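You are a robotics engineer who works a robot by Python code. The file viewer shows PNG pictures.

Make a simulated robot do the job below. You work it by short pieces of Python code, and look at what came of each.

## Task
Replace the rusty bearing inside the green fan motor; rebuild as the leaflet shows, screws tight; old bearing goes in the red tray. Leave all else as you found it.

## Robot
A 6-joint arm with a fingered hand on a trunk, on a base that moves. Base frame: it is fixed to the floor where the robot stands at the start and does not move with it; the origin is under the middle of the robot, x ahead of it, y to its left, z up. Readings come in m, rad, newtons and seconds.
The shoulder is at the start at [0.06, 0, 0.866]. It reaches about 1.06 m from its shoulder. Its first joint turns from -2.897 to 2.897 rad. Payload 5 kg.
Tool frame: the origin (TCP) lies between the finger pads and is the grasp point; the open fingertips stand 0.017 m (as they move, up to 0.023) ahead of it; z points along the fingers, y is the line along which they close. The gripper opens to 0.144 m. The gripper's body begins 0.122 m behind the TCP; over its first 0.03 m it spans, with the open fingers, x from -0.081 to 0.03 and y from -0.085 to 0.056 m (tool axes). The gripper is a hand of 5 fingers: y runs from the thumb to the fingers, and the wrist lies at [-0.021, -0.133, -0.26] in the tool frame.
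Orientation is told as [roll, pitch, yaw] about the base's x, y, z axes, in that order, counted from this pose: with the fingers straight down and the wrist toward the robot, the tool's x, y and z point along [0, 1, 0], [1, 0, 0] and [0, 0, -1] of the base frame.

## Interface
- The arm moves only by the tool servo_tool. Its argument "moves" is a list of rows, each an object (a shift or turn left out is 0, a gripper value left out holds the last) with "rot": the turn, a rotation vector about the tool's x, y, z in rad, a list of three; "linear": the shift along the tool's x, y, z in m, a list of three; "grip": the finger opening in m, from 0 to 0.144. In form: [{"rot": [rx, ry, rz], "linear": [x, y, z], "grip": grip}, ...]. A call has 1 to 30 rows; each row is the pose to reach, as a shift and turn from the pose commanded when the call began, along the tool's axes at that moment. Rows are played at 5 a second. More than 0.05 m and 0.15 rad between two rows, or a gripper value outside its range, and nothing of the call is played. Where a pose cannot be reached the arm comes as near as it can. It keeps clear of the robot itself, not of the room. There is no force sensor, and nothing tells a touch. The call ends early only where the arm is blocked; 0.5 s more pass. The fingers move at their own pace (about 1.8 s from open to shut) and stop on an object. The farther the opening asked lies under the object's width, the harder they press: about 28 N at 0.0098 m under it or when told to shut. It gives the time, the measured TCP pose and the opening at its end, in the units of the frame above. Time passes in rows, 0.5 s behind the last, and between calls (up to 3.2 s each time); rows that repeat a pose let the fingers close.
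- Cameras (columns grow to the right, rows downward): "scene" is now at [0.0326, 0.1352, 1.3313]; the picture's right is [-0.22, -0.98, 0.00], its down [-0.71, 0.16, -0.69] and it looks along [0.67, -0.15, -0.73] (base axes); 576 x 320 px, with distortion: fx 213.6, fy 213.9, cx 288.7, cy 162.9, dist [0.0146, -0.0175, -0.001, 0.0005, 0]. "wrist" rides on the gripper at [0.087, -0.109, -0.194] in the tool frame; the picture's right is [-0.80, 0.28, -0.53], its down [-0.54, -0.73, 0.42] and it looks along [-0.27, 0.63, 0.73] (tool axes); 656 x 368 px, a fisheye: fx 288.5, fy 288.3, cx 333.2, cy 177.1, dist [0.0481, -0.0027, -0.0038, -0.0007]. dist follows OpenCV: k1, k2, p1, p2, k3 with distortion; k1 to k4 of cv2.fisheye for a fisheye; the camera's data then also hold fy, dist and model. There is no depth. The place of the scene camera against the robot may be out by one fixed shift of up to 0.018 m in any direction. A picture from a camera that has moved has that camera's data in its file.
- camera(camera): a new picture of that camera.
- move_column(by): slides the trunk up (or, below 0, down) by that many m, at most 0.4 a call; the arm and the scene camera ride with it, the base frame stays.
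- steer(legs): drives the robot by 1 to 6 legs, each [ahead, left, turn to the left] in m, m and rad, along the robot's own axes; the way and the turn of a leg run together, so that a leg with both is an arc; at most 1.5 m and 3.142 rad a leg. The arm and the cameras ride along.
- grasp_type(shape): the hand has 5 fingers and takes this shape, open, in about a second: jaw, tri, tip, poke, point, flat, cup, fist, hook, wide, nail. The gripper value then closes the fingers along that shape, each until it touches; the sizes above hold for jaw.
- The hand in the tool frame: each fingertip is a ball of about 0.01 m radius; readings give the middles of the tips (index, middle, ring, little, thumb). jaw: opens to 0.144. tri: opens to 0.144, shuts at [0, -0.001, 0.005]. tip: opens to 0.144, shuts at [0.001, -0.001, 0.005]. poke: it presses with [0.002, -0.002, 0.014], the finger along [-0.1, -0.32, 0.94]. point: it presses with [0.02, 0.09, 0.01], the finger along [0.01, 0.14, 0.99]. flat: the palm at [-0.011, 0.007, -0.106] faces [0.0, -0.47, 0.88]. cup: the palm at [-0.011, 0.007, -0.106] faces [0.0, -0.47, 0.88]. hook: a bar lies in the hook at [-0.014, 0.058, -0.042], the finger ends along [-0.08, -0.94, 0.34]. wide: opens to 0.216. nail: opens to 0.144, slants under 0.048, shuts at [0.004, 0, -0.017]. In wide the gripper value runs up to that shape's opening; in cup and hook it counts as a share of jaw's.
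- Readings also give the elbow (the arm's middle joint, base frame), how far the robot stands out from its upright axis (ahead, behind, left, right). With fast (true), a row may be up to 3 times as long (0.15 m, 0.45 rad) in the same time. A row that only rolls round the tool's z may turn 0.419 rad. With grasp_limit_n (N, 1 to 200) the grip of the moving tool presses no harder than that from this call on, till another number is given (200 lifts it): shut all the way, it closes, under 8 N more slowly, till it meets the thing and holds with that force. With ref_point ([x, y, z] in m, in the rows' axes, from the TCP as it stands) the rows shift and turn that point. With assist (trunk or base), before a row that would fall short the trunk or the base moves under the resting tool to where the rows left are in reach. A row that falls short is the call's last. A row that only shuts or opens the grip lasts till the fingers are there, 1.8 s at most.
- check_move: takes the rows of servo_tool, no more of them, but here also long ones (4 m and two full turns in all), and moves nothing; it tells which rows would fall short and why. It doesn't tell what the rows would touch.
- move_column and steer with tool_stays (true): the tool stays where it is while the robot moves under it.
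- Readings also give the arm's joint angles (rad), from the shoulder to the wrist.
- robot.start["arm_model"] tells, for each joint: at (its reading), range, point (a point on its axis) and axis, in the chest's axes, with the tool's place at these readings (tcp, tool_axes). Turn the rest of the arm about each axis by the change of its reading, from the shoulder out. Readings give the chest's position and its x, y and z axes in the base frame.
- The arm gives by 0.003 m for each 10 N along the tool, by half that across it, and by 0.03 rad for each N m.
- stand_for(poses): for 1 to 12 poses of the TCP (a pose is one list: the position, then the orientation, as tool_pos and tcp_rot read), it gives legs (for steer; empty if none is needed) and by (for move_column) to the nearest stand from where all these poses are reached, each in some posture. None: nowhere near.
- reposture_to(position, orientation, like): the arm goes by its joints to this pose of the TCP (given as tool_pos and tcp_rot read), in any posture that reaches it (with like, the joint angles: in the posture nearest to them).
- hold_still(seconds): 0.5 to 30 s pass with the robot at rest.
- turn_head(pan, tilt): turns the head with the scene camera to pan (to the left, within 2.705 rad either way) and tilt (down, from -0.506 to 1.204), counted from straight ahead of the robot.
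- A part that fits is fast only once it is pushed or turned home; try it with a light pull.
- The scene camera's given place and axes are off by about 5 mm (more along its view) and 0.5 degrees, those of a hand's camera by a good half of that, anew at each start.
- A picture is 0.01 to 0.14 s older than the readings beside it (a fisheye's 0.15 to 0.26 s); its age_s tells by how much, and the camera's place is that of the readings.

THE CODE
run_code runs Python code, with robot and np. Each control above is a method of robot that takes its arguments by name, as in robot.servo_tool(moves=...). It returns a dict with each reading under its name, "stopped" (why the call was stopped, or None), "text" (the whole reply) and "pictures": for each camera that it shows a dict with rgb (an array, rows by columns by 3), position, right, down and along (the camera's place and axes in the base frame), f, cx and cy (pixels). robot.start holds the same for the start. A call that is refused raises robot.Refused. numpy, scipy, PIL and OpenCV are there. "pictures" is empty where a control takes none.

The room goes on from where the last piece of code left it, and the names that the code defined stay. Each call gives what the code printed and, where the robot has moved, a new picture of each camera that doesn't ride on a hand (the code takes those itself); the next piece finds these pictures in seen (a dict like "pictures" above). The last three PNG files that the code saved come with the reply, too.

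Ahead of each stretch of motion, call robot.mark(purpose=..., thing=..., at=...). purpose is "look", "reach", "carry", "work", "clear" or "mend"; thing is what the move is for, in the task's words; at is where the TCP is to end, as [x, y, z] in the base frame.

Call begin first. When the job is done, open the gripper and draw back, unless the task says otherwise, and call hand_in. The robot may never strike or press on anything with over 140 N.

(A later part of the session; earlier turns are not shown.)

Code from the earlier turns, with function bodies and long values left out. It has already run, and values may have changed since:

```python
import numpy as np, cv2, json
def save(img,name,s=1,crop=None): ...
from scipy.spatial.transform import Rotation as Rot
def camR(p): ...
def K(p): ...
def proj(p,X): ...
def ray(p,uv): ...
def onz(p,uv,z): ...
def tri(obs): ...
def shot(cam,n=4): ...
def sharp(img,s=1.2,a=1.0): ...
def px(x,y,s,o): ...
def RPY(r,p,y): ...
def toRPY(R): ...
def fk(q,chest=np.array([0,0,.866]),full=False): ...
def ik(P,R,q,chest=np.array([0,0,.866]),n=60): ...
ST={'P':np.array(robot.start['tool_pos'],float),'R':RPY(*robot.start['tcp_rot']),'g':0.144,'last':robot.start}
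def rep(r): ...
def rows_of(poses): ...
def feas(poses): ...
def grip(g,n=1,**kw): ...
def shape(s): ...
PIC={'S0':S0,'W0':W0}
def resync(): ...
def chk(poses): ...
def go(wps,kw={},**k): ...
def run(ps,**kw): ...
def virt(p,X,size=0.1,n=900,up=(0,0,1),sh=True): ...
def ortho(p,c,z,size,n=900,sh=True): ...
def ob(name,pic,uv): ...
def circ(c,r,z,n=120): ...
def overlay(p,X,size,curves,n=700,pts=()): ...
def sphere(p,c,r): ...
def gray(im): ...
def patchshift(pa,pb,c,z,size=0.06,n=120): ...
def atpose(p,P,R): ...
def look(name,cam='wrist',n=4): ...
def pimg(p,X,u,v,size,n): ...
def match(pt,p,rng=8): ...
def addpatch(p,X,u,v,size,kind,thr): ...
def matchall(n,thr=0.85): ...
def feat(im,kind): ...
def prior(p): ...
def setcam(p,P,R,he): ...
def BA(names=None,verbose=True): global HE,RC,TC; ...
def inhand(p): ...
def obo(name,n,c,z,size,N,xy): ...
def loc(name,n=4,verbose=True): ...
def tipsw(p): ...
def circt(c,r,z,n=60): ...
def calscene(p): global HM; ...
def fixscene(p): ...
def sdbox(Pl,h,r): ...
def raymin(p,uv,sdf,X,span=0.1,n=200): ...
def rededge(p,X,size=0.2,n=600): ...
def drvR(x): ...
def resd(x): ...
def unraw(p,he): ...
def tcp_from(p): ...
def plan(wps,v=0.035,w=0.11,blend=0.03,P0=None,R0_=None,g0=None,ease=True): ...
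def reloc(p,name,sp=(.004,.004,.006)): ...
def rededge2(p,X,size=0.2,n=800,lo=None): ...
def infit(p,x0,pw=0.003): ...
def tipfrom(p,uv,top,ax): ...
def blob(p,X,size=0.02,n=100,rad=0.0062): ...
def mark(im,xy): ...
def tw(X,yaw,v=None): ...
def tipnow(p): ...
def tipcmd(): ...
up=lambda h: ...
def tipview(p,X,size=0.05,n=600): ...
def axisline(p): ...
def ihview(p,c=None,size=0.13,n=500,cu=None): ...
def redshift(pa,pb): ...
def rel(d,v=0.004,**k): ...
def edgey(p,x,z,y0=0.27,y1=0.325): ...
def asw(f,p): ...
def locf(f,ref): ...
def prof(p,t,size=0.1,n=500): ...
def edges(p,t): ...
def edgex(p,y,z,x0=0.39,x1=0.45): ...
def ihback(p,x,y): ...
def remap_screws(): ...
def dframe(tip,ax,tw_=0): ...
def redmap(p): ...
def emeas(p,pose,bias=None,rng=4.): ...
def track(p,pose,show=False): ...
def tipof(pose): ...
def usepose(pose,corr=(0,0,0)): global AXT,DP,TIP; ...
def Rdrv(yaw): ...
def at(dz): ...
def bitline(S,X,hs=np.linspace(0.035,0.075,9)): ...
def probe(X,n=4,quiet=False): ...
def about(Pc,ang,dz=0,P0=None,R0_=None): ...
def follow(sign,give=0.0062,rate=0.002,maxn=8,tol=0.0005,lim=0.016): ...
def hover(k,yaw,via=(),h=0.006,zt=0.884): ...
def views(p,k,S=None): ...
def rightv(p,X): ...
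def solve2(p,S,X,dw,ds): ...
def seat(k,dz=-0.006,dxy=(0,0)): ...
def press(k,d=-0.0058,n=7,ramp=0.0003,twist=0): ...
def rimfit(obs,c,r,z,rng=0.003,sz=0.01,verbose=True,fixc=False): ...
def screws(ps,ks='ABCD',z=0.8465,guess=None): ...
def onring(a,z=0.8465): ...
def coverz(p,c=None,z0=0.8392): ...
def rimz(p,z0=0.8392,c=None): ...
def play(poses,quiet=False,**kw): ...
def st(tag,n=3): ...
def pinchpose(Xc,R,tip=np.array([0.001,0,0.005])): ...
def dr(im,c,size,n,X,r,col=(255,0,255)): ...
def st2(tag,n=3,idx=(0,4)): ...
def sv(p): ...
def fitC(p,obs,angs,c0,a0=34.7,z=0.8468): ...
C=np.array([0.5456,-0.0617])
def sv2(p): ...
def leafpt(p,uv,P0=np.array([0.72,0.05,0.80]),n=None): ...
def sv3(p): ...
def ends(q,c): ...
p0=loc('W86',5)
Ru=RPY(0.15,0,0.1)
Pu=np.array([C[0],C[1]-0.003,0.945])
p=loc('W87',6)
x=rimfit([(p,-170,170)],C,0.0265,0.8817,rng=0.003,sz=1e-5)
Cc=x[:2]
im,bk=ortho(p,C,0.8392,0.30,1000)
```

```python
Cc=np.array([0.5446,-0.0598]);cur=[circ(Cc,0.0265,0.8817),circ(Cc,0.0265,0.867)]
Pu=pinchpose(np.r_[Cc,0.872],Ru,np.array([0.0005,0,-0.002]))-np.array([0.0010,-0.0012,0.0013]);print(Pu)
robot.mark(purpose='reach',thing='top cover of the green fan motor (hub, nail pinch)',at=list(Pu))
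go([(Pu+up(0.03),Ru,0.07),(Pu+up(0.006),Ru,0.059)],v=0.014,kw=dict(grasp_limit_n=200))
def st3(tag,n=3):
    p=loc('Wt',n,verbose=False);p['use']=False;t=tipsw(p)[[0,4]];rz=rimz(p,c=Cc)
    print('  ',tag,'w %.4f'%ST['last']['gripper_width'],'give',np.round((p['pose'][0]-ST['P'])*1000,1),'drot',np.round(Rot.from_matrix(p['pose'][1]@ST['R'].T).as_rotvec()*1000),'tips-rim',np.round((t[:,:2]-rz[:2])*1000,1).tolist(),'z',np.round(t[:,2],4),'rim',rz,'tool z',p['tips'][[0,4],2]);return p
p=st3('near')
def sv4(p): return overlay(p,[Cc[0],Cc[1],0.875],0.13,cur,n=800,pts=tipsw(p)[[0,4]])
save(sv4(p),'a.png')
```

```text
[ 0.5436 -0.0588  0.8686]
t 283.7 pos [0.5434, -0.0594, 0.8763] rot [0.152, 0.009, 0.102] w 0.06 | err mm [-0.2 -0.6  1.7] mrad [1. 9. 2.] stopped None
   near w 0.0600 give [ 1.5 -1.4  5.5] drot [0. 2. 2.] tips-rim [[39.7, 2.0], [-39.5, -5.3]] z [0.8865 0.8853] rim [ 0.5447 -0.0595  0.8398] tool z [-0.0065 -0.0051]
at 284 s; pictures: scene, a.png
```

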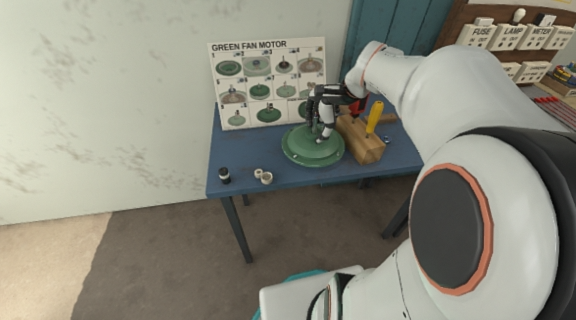

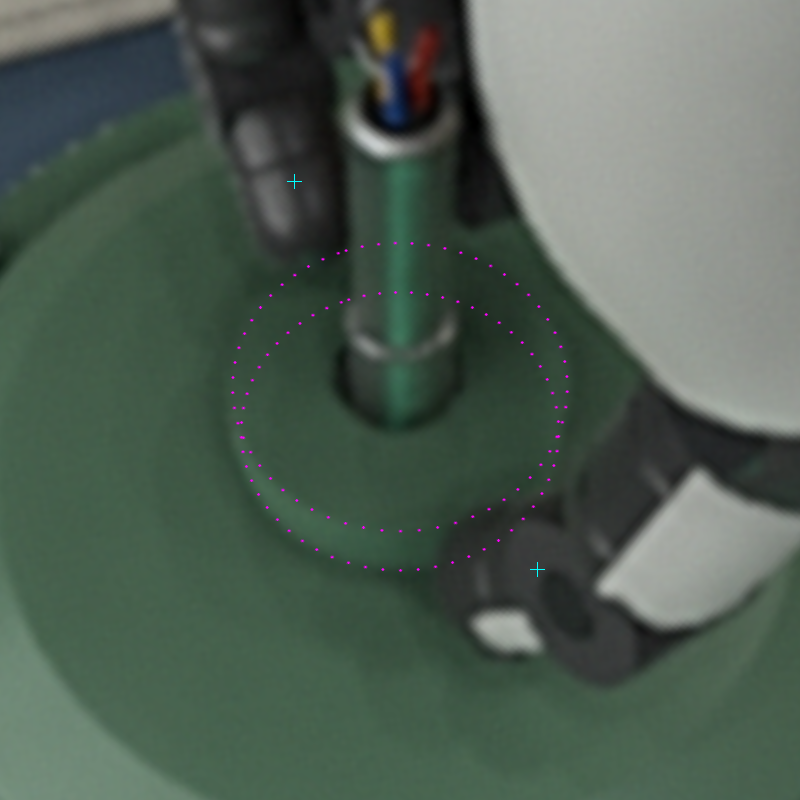

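```python
p=st3('near');print(p['raw'][0],p['tcp'])
r=robot.hold_still(seconds=0.5);ST['last']=r;rep(r)
p=st3('near');print(p['raw'][0],p['tcp'])
save(sv4(p),'a.png')
```

```text
near w 0.0600 give [ 1.5 -1.4  5.5] drot [0. 2. 2.] tips-rim [[39.7, 2.0], [-39.5, -5.4]] z [0.8864 0.8853] rim [ 0.5448 -0.0595  0.8397] tool z [-0.0065 -0.0051]
[ 0.545  -0.0589  0.8766] [ 0.5434 -0.0594  0.8763]
t 284.2 pos [0.5439, -0.0593, 0.8762] rot [0.151, 0.003, 0.101] w 0.0589 | err mm [ 0.3 -0.5  1.6] mrad [1. 3. 1.] stopped None
   near w 0.0589 give [ 0.7 -0.9  0.8] drot [-0.  6.  3.] tips-rim [[39.6, 3.1], [-41.1, -5.6]] z [0.881  0.8832] rim [ 0.5447 -0.0594  0.8399] tool z [-0.0059 -0.0076]
[ 0.5438 -0.0603  0.8761] [ 0.5439 -0.0593  0.8762]
at 284 s; pictures: scene, a.png
```

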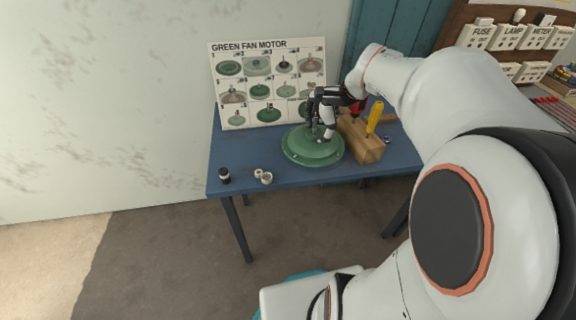

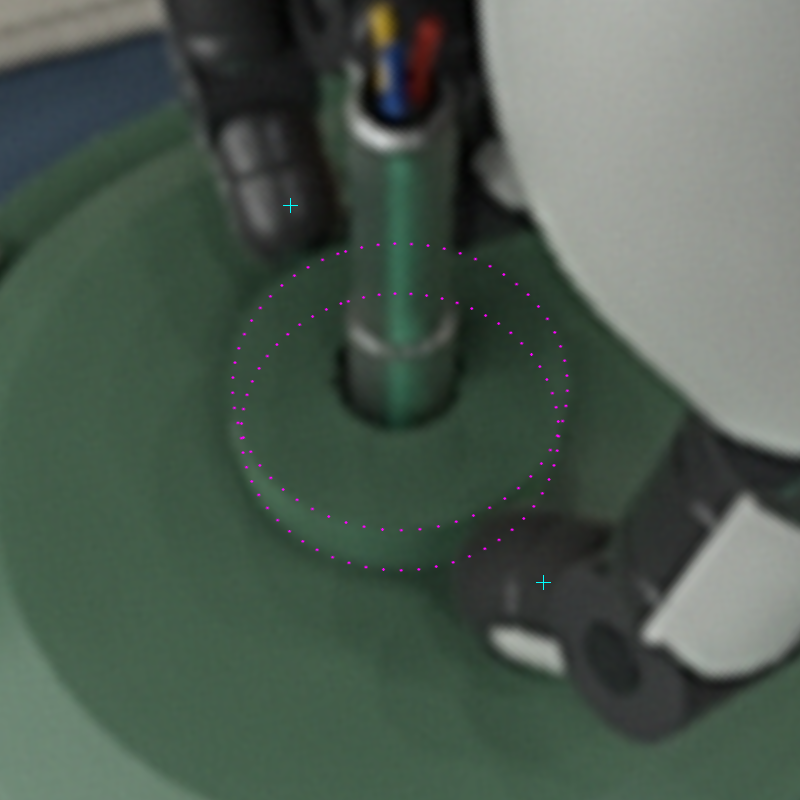

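```python
def settle(s=0.5):
    r=robot.hold_still(seconds=s);ST['last']=r;return r
go([(ST['P']+np.array([0.0006,0.001,-0.004]),Ru,0.055)],v=0.004)
print(ST['last']['fingertips'])
go([(ST['P']+np.array([0,0,-0.003]),)],v=0.004)
print(ST['last']['fingertips'])
p=st3('low');save(sv4(p),'a.png')
```

```text
t 285.2 pos [0.5438, -0.0591, 0.873] rot [0.153, 0.003, 0.101] w 0.0551 | err mm [-0.4 -1.3  2.4] mrad [3. 3. 1.] stopped None
[[0.001, 0.0365, -0.01], [-0.0127, -0.0064, -0.0667], [-0.035, -0.0098, -0.0782], [-0.0513, -0.0115, -0.0873], [0.0001, -0.0388, -0.0108]]
t 286.0 pos [0.5444, -0.0601, 0.8697] rot [0.153, 0.004, 0.101] w 0.0551 | err mm [ 0.2 -2.3  2.1] mrad [3. 4. 1.] stopped None
[[0.001, 0.0365, -0.01], [-0.0127, -0.0064, -0.0667], [-0.035, -0.0098, -0.0782], [-0.0513, -0.0115, -0.0873], [0.0018, -0.0388, -0.0115]]
   low w 0.0551 give [ 0.5 -1.1  1.7] drot [1. 3. 3.] tips-rim [[36.3, 4.0], [-38.6, -3.2]] z [0.8793 0.8812] rim [ 0.5447 -0.0596  0.8401] tool z [-0.01   -0.0115]
at 286 s; pictures: scene, a.png
```

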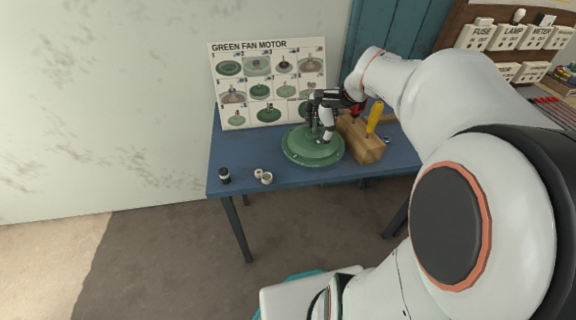

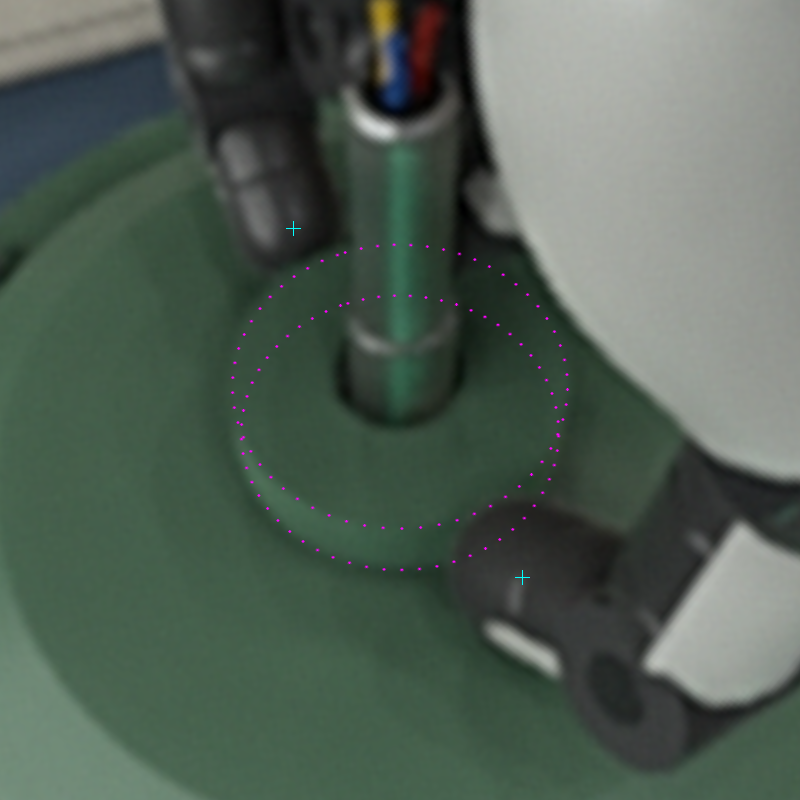

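```python
for i in range(3):
    r=go([(ST['P']+np.array([0,0,-0.003]),)],v=0.004)
    t=np.array(r['fingertips'])[[0,4]];print(t.tolist(),r['tool_pos'][2]-t[:,2])
    if r['tool_pos'][2]-ST['P'][2]>0.0033: break
p=st3('low');save(sv4(p),'a.png')
```

```text
t 286.5 pos [0.5441, -0.0601, 0.8685] rot [0.151, 0.004, 0.101] w 0.055 | err mm [-0.1 -2.3  3.9] mrad [1. 4. 1.] stopped None
[[0.001, 0.0365, -0.01], [0.0012, -0.0374, -0.012]] [0.8785 0.8805]
   low w 0.0550 give [ 0.5 -1.7  4.1] drot [0. 4. 1.] tips-rim [[36.3, 3.1], [-37.2, -4.5]] z [0.8786 0.8809] rim [ 0.5448 -0.0594  0.8396] tool z [-0.01  -0.012]
at 287 s; pictures: scene, a.png
```

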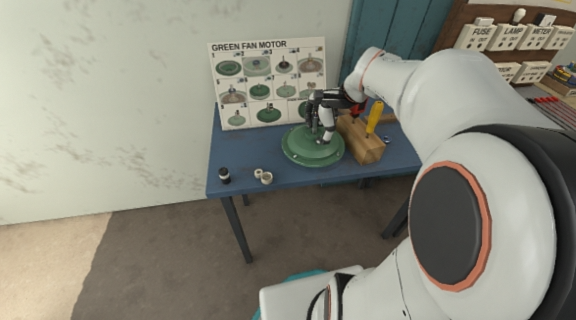

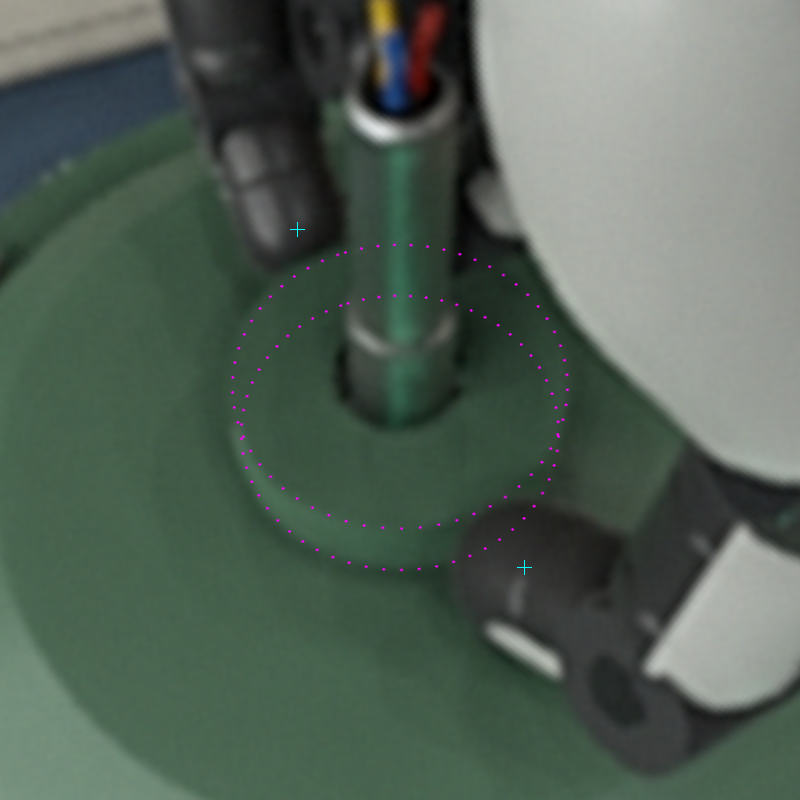

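```python
Pcov=ST['P'].copy();print(Pcov)
robot.mark(purpose='work',thing='top cover of the green fan motor',at=list(Pcov+up(0.01)))
play([(ST['P']-up(0.001),Ru,0.035)]*2,grasp_limit_n=16)
p0=st3('16N')
rel([0,0,0.005],v=0.004);settle()
p=st3('+4');save(np.hstack([sv4(p0),sv4(p)]),'a.png')
```

```text
[ 0.5442 -0.0578  0.8646]
t 287.4 pos [0.5429, -0.0596, 0.8657] rot [0.151, 0.003, 0.101] w 0.0504 | err mm [-1.3 -1.8  2.1] mrad [1. 3. 1.] stopped None
   16N w 0.0504 give [-0.2 -1.2  1.2] drot [1. 4. 2.] tips-rim [[31.1, 2.9], [-32.9, -4.4]] z [0.8796 0.8798] rim [ 0.5448 -0.0595  0.8398] tool z [-0.0149 -0.0149]
t 288.4 pos [0.544, -0.0586, 0.8694] rot [0.152, -0.004, 0.105] w 0.0416 | err mm [-0.2 -0.8  0.8] mrad [ 2. -4.  5.] stopped None
   +4 w 0.0418 give [ 0.2 -1.   3.8] drot [ 1. -2.  3.] tips-rim [[31.1, 3.6], [-32.9, -3.1]] z [0.8903 0.8894] rim [ 0.5441 -0.0594  0.8397] tool z [-0.0176 -0.0169]
at 289 s; pictures: scene, a.png
```

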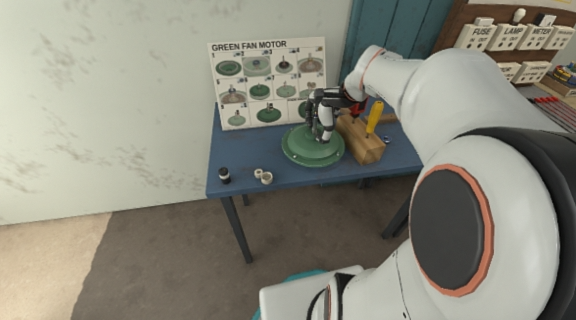

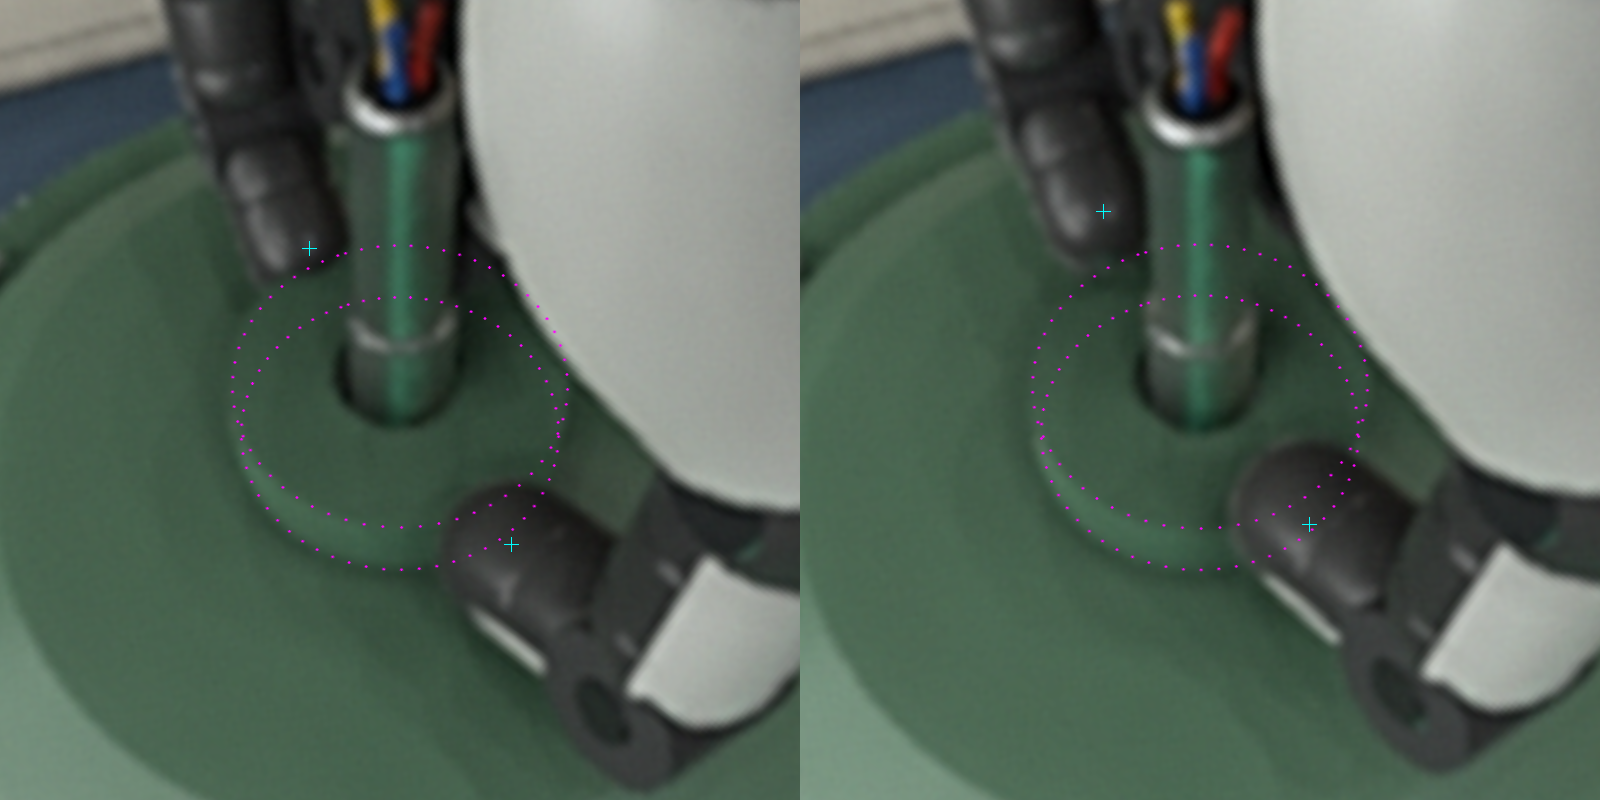

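```python
Psh=pinchpose(np.r_[Cc,0.906],Ru,np.array([0.0003,0,0.005]))-np.array([0.0005,-0.0012,0.001]);print(Psh)
robot.mark(purpose='reach',thing='shaft of the green fan motor, to lift the cover with the stator',at=list(Psh))
rel([0,0,0.005],v=0.005)
shape('tip')
go([(Psh+up(0.002),Ru,0.07),(Psh,Ru,0.026)],v=0.008,kw=dict(grasp_limit_n=200));settle()
p=st3('open');print(p['tips'].tolist())
def sv5(p): return overlay(p,[Cc[0],Cc[1],0.90],0.13,cur+[circ(Cc,0.0075,0.901),circ(Cc,0.006,0.944)],n=800,pts=tipsw(p)[[0,4]])
save(sv5(p),'a.png')
```

```text
[ 0.5442 -0.0596  0.9099]
t 289.8 pos [0.5445, -0.0588, 0.8761] rot [0.151, 0.001, 0.101] w 0.0277 | err mm [ 0.3 -1.   2.5] mrad [1. 1. 1.] stopped None
t 290.9 pos [0.544, -0.0586, 0.8743] rot [0.153, 0.007, 0.104] w 0.131 | err mm [-0.2 -0.8  0.7] mrad [2. 7. 4.] stopped None
[[0.0006, 0.0801, 0.0037], [-0.0136, -0.0058, -0.0669], [-0.0345, -0.0098, -0.0788], [-0.0512, -0.0117, -0.0875], [-0.0006, -0.0809, 0.0032]]
t 295.0 pos [0.5444, -0.0618, 0.912] rot [0.153, 0.002, 0.101] w 0.0264 | err mm [ 0.2 -2.2  2.1] mrad [3. 2. 1.] stopped None
   open w 0.0264 give [ 0.3 -1.6  1.8] drot [0. 3. 2.] tips-rim [[23.1, 1.6], [-22.7, -4.1]] z [0.9059 0.9076] rim [ 0.5441 -0.0593  0.8401] tool z [0.0059 0.0042]
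[[0.0003, 0.023, 0.0059], [-0.0112, -0.0053, -0.0677], [-0.0364, -0.0097, -0.0789], [-0.0521, -0.0122, -0.0876], [-0.0004, -0.0232, 0.0042]]
at 295 s; pictures: scene, a.png
```

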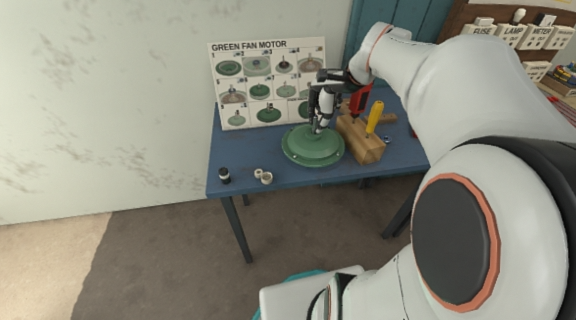

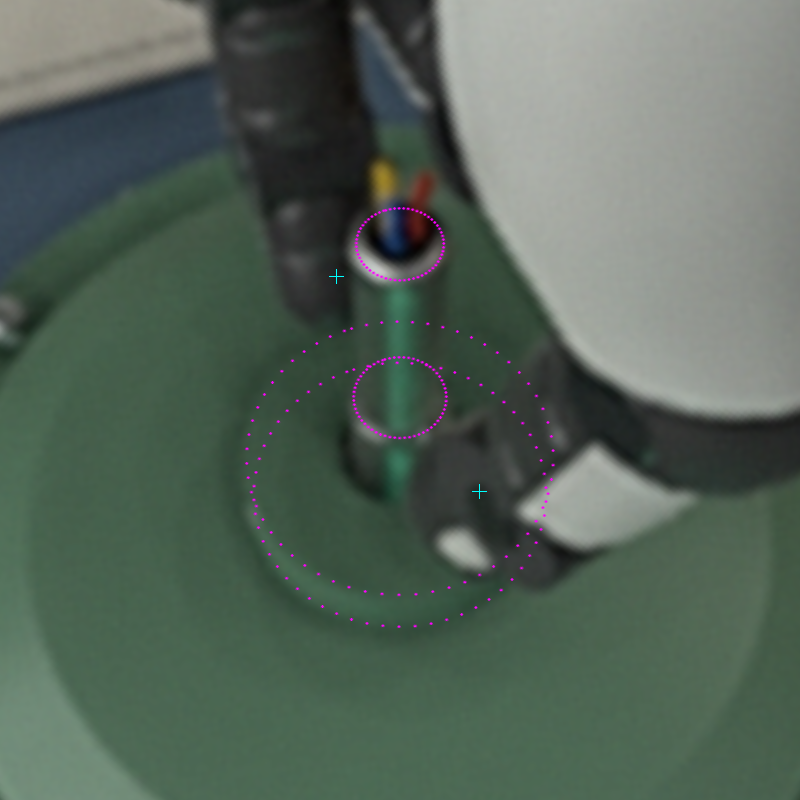

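```python
play([(ST['P']+np.array([-0.0002,0.0012,0]),Ru,0.02)],quiet=True)
grip(0.0)
Psh=ST['P'].copy();print(Psh)
robot.mark(purpose='work',thing='stator with the top cover, by the shaft',at=list(Psh+up(0.012)))
p0=st3('shut');print(p0['tips'][[0,4]].tolist())
rel([0,0,0.008],v=0.003);settle()
p=st3('+8');print(p['tips'][[0,4]].tolist())
save(np.hstack([sv5(p0),sv5(p)]),'a.png')
```

```text
t 296.8 pos [0.5436, -0.06, 0.9123] rot [0.151, 0.0, 0.101] w 0.018 | err mm [-0.4 -1.6  2.4] mrad [1. 0. 1.] stopped None
[ 0.544  -0.0584  0.9099]
   shut w 0.0180 give [ 0.5 -2.7  1. ] drot [1. 2. 2.] tips-rim [[12.7, 2.9], [-15.1, -2.1]] z [0.9068 0.9091] rim [ 0.5442 -0.0595  0.8399] tool z [0.0045 0.002 ]
[[0.0026, 0.0128, 0.0045], [0.0008, -0.0153, 0.002]]
t 298.3 pos [0.5439, -0.0577, 0.9222] rot [0.151, -0.003, 0.1] w 0.0089 | err mm [-0.1  0.7  4.3] mrad [ 1. -3.  0.] stopped None
   +8 w 0.0015 give [ 0.8 -0.6  3.5] drot [ 2. -2.  2.] tips-rim [[0.9, 9.2], [-12.2, 4.8]] z [0.9181 0.9178] rim [ 0.5469 -0.0642  0.8402] tool z [0.0038 0.0037]
[[0.0031, 0.0034, 0.0038], [0.0001, -0.01, 0.0037]]
at 299 s; pictures: scene, a.png
```

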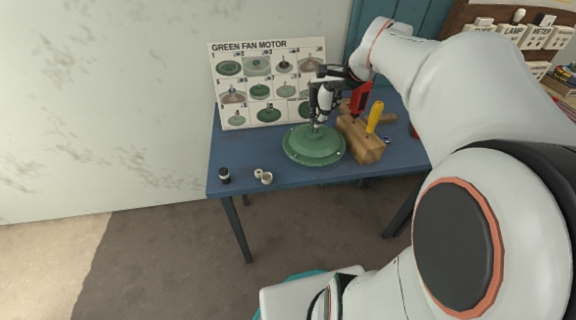

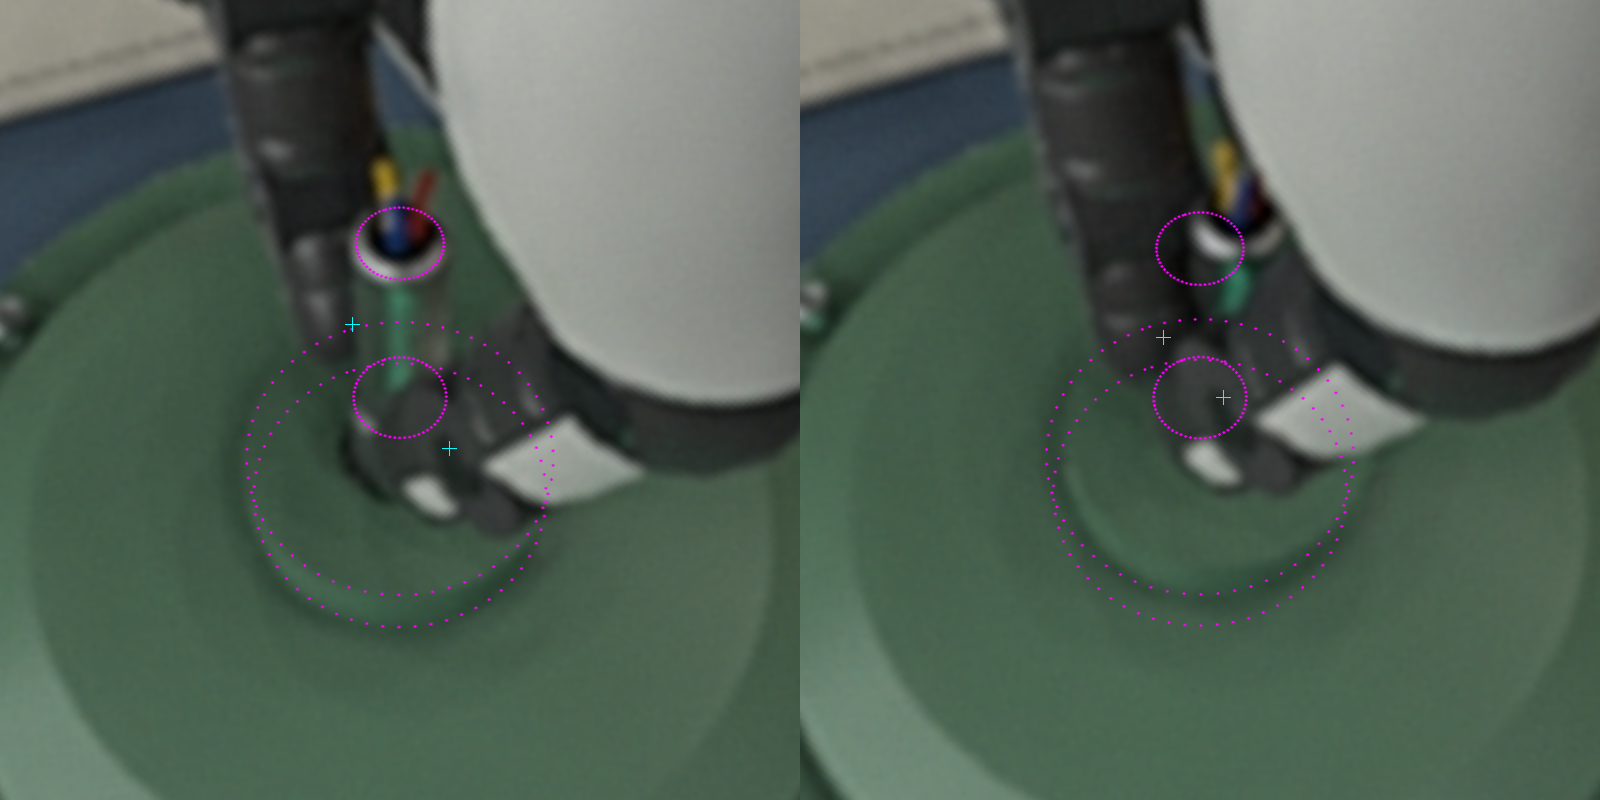

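```python
robot.mark(purpose='mend',thing='shaft of the green fan motor, to lift the cover with the stator',at=[0.547,-0.066,0.912])
shape('tri');settle()
p=loc('W88',6)
rz=rimz(p,c=np.array([0.5469,-0.0642]));print(rz)
x=rimfit([(p,-170,170)],rz[:2],0.0265,0.8817,rng=0.003,sz=1e-5)
Cc=rz[:2].copy();cur=[circ(Cc,0.0265,0.8817),circ(Cc,0.0265,0.867)]
save(sv5(p),'a.png')
im,bk=ortho(p,Cc,0.8392,0.30,1000);save(im,'b.png')
s=fixscene(look('S88','scene')) or PIC['S88']
save(PIC['S88']['rgb'],'c.png',2)
```

```text
t 299.9 pos [0.5432, -0.0596, 0.9199] rot [0.153, 0.002, 0.1] w 0.1323 | err mm [-0.8 -1.2  2. ] mrad [ 3.  2. -0.] stopped None
[[0.0118, 0.0772, 0.0058], [-0.0124, 0.0719, 0.0062], [-0.0359, -0.01, -0.0791], [-0.0511, -0.012, -0.0877], [0.0014, -0.075, 0.0051]]
W88 45 pose [ 0.5441 -0.0598  0.9192] [0.1511 0.0025 0.1025] vs cmd [ 0.1 -1.4  1.3] [0.8 2.6 2.5]
[ 0.5478 -0.0637  0.8398]
circle [ 0.5488 -0.0643  0.027   0.8817] 50 0.31
at 306 s; pictures: scene, a.png, b.png, c.png
```

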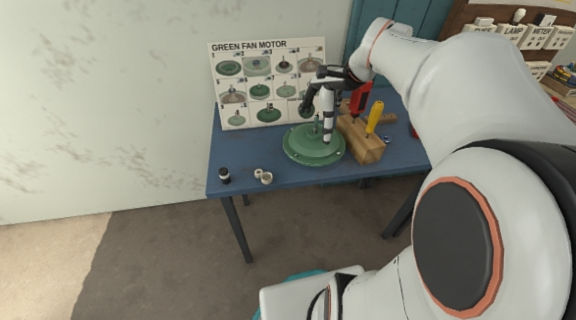

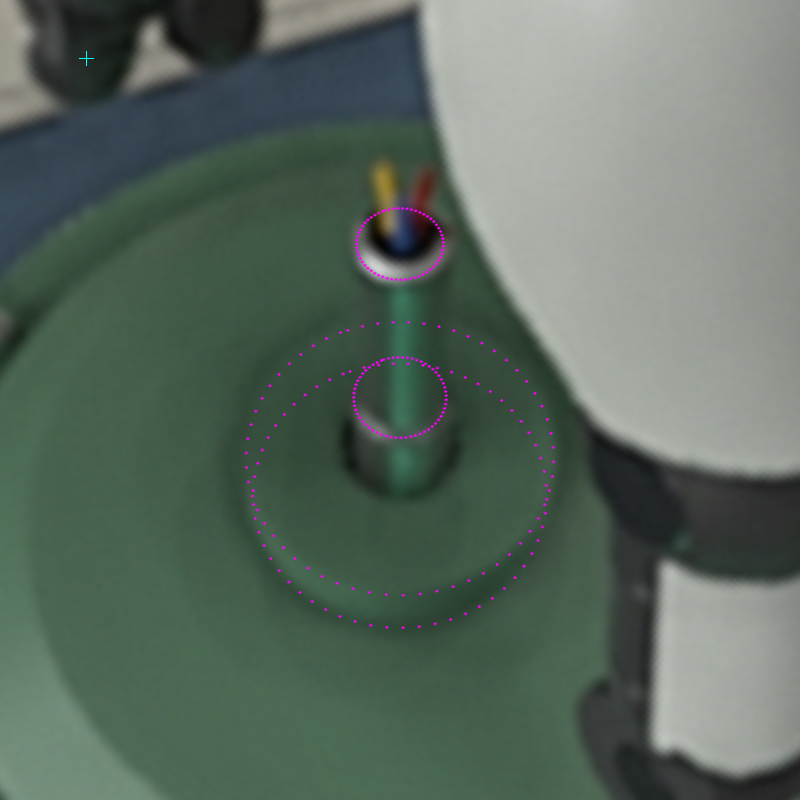

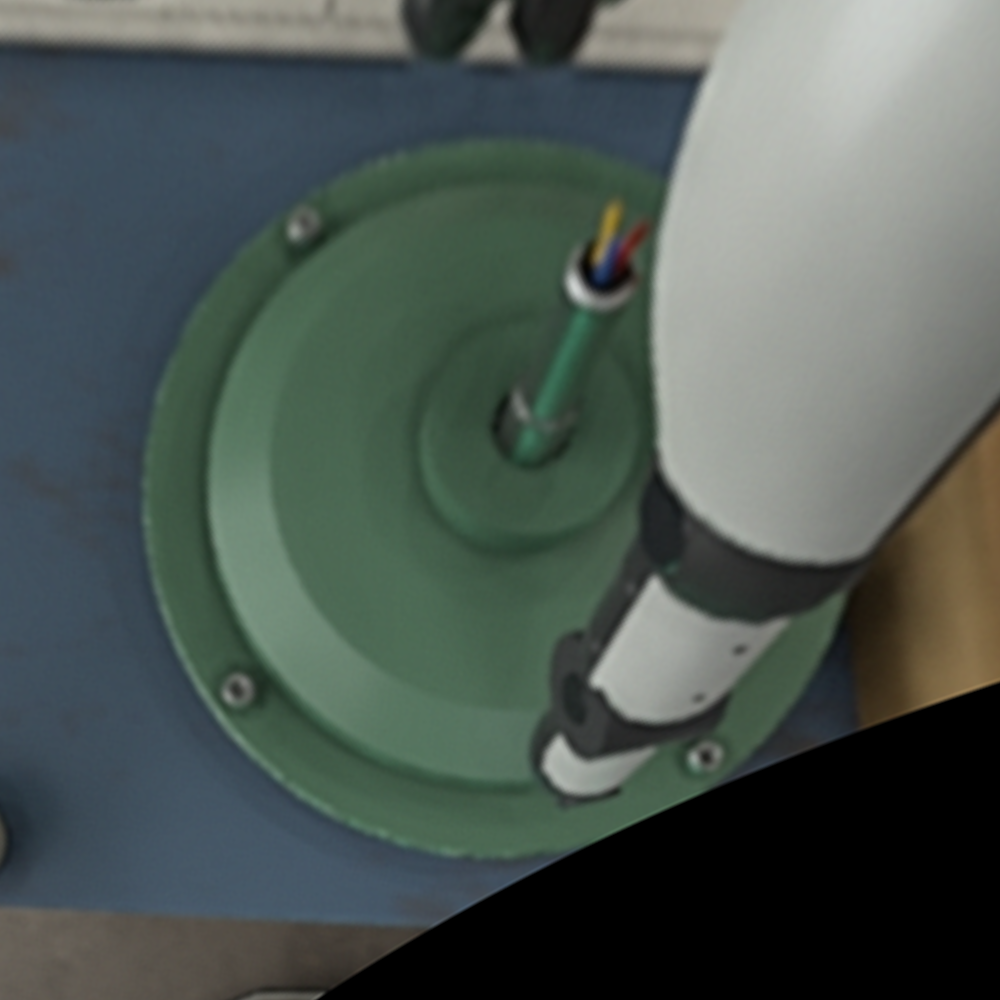

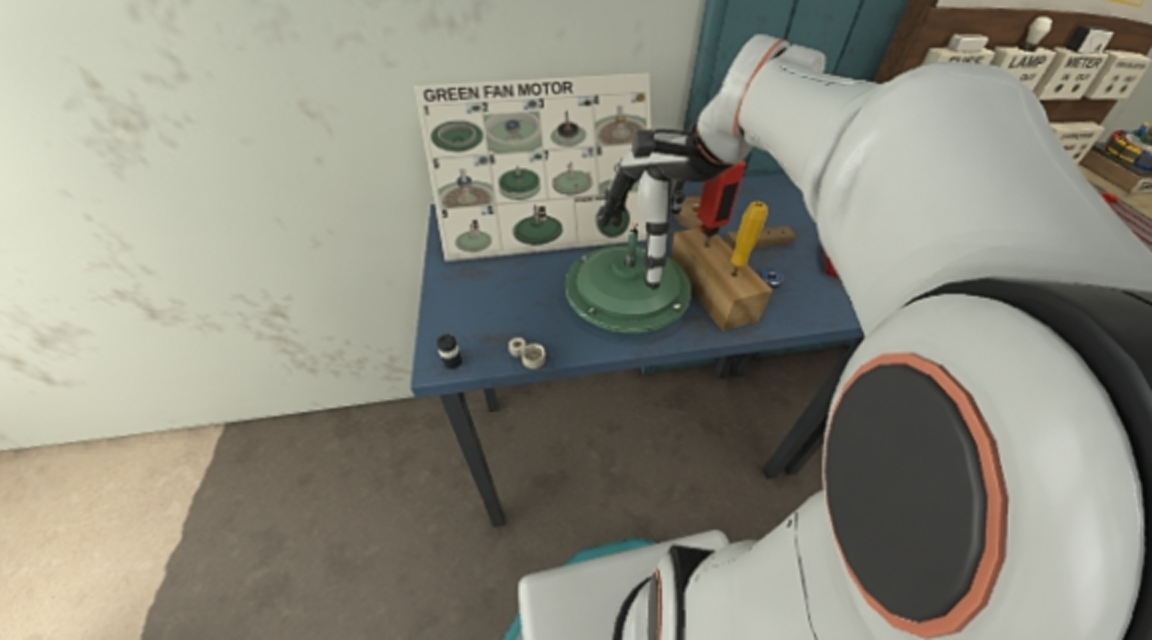

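```python
Cc=np.array([0.548,-0.064]);C=Cc.copy();cur=[circ(Cc,0.0265,0.8817),circ(Cc,0.0265,0.867)]
Rq=RPY(-1.3,0,0.25);fw=np.array([np.sin(0.25),-np.cos(0.25),0])
Psh=pinchpose(np.r_[Cc,0.910],Rq,np.array([0,0,-0.002]))-np.array([0.0005,-0.001,0.0025]);print(Psh)
robot.mark(purpose='reach',thing='shaft of the green fan motor, to lift the cover with the stator',at=list(Psh))
go([(np.r_[Cc+[-0.002,0.004],0.94],RPY(-0.4,0,0.15),0.11),(np.r_[Cc+[0,0.002],0.93],RPY(-1.0,0,0.22),0.07),(Psh,Rq,0.03)],v=0.02,w=0.13,blend=0.01);settle()
p=st2('open',4,(0,1,4));print(p['tips'].tolist())
def sv6(p): return overlay(p,[C[0],C[1],0.875],0.27,cur+[circ(C,0.1074,0.8392,300),circ(C,0.0075,0.901)],n=1100,pts=tipsw(p)[[0,1,4]])[200:900]
save(sv6(p),'a.png')
```

```text
[ 0.548  -0.0649  0.907 ]
t 309.9 pos [0.548, -0.0663, 0.9082] rot [-1.3, 0.0, 0.254] w 0.0283 | err mm [ 0.  -1.4  1.2] mrad [0. 0. 4.] stopped None
   open w 0.0288 give [-0.  -0.9  2.5] drot [2. 1. 2.] tips-C [[24.2, 1.3], [26.9, -4.9], [-24.2, -12.2]] z [0.8962 0.9205 0.9077]
[[0.012, 0.0243, 0.0065], [-0.0133, 0.0253, 0.0064], [-0.0365, -0.0105, -0.0775], [-0.0511, -0.012, -0.0877], [0.0006, -0.026, 0.0044]]
at 310 s; pictures: scene, a.png
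```

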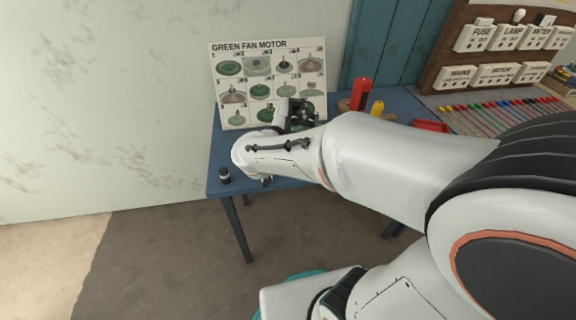

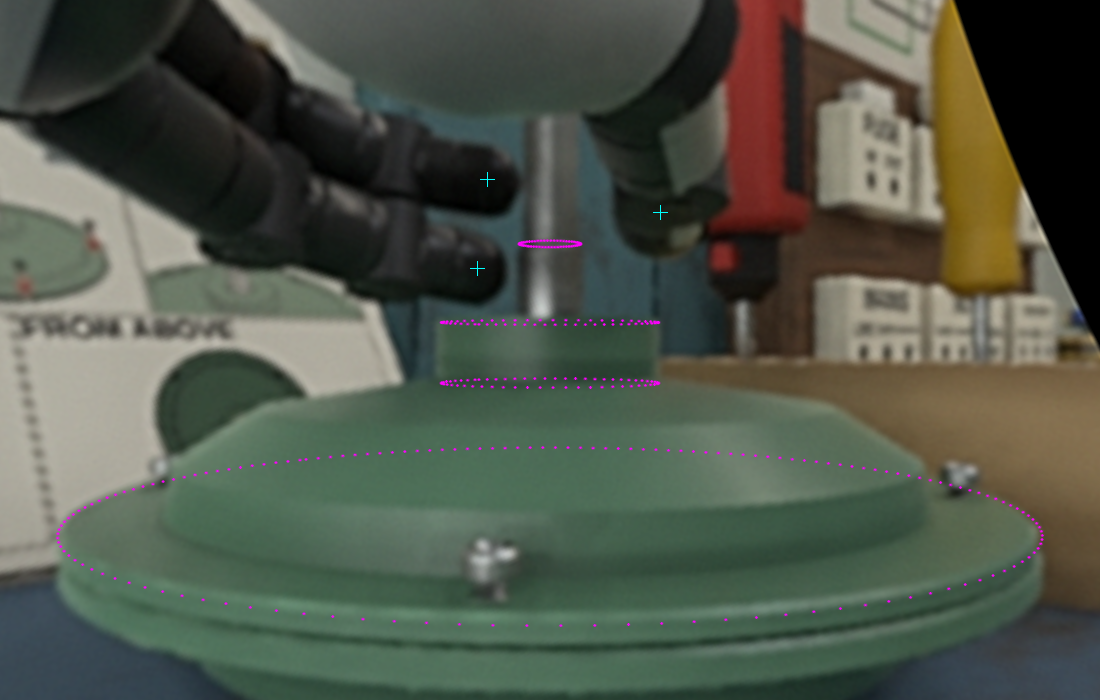

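```python
play([(ST['P']+np.array([0.0008,0.0005,0]),Rq,0.02)],quiet=True)
grip(0.0);settle()
Psh=ST['P'].copy();print(Psh)
robot.mark(purpose='work',thing='stator with the top cover, by the shaft',at=list(Psh+up(0.012)))
p0=st2('shut',3,(0,1,4));print(p0['tips'][[0,1,4]].tolist())
rel([0,0,0.007],v=0.003);rep(settle())
p=st2('+7',3,(0,1,4));print(p['tips'][[0,1,4]].tolist())
save(np.vstack([sv6(p0),sv6(p)]),'a.png')
```

```text
t 312.4 pos [0.547, -0.0656, 0.9076] rot [-1.296, 0.0, 0.253] w 0.0146 | err mm [-1.8 -1.2  0.6] mrad [4. 1. 3.] stopped None
[ 0.5488 -0.0644  0.907 ]
   shut w 0.0142 give [-0.1 -0.3  2.5] drot [3. 1. 2.] tips-C [[16.6, 1.7], [15.7, -4.3], [-11.5, -6.1]] z [0.8963 0.9207 0.9093]
[[0.0123, 0.016, 0.0052], [-0.0127, 0.0136, 0.004], [-0.0004, -0.0132, 0.0022]]
t 313.9 pos [0.548, -0.0655, 0.9116] rot [-1.294, 0.004, 0.251] w 0.0137 | err mm [-0.8 -1.1 -2.4] mrad [5. 5. 1.] stopped None
t 314.4 pos [0.5486, -0.0693, 0.9162] rot [-1.298, -0.004, 0.249] w 0.0088 | err mm [-0.2 -4.9  2.2] mrad [ 3. -3. -1.] stopped None
   +7 w 0.0088 give [ 0.1 -4.   3.1] drot [ 3. -1. -2.] tips-C [[12.0, -3.0], [7.4, -7.7], [-5.1, -5.9]] z [0.9062 0.9289 0.915 ]
[[0.0101, 0.0111, 0.0043], [-0.0127, 0.0055, 0.0014], [0.002, -0.0062, 0.0005]]
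at 314 s; pictures: scene, a.png
```

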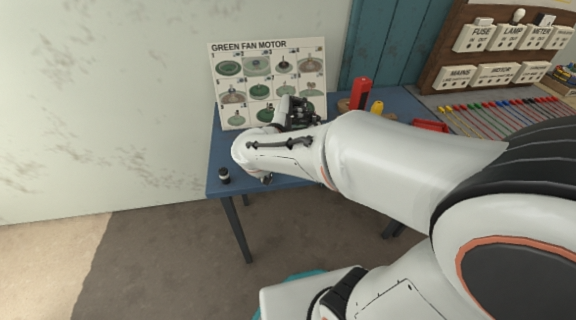

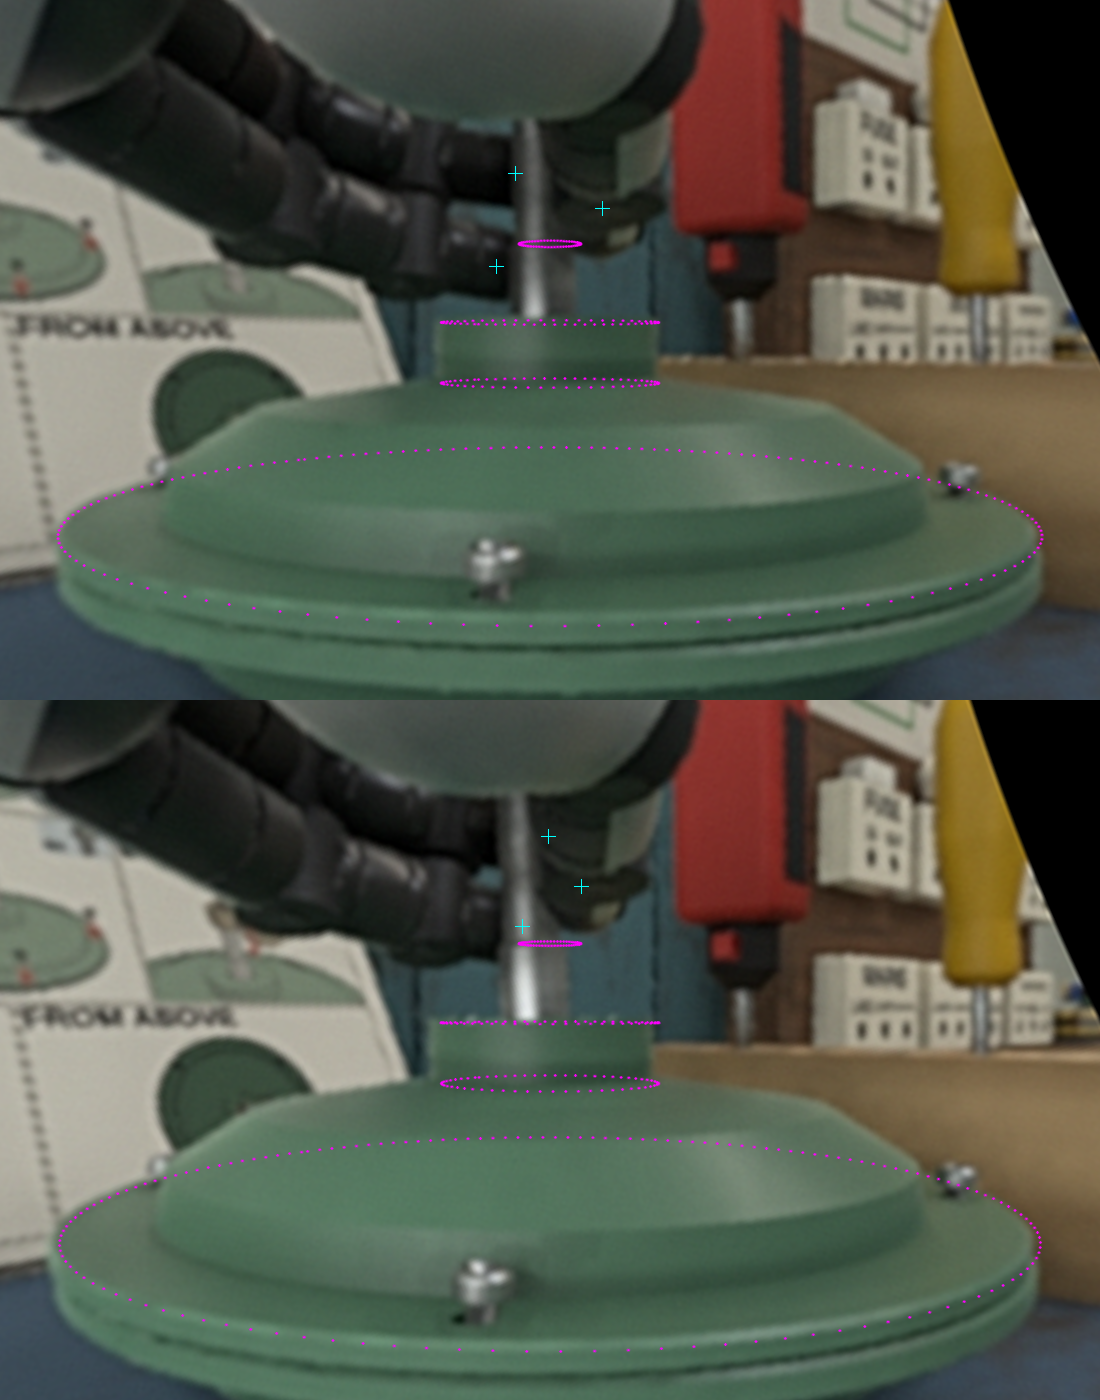

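```python
robot.mark(purpose='clear',thing='shaft of the green fan motor',at=list(ST['P']))
grip(0.05);settle()
p=loc('W89',8)
save(sv6(p),'a.png')
ims=[overlay(p,np.r_[C+0.0972*np.array([np.cos(a),np.sin(a)]),0.842],0.04,[],n=500) for a in np.radians([37.5,127.5,217.5])]
save(np.vstack([np.hstack(ims),ends(p,C)]),'b.png')
```

```text
t 316.1 pos [0.5499, -0.064, 0.9148] rot [-1.298, 0.0, 0.253] w 0.0492 | err mm [1.1 0.4 0.8] mrad [2. 0. 3.] stopped None
W89 14 pose [ 0.5497 -0.0648  0.9159] [-1.2978  0.0011  0.2505] vs cmd [ 0.9 -0.4  1.9] [1.9 1.6 0.5]
at 317 s; pictures: scene, a.png, b.png
```

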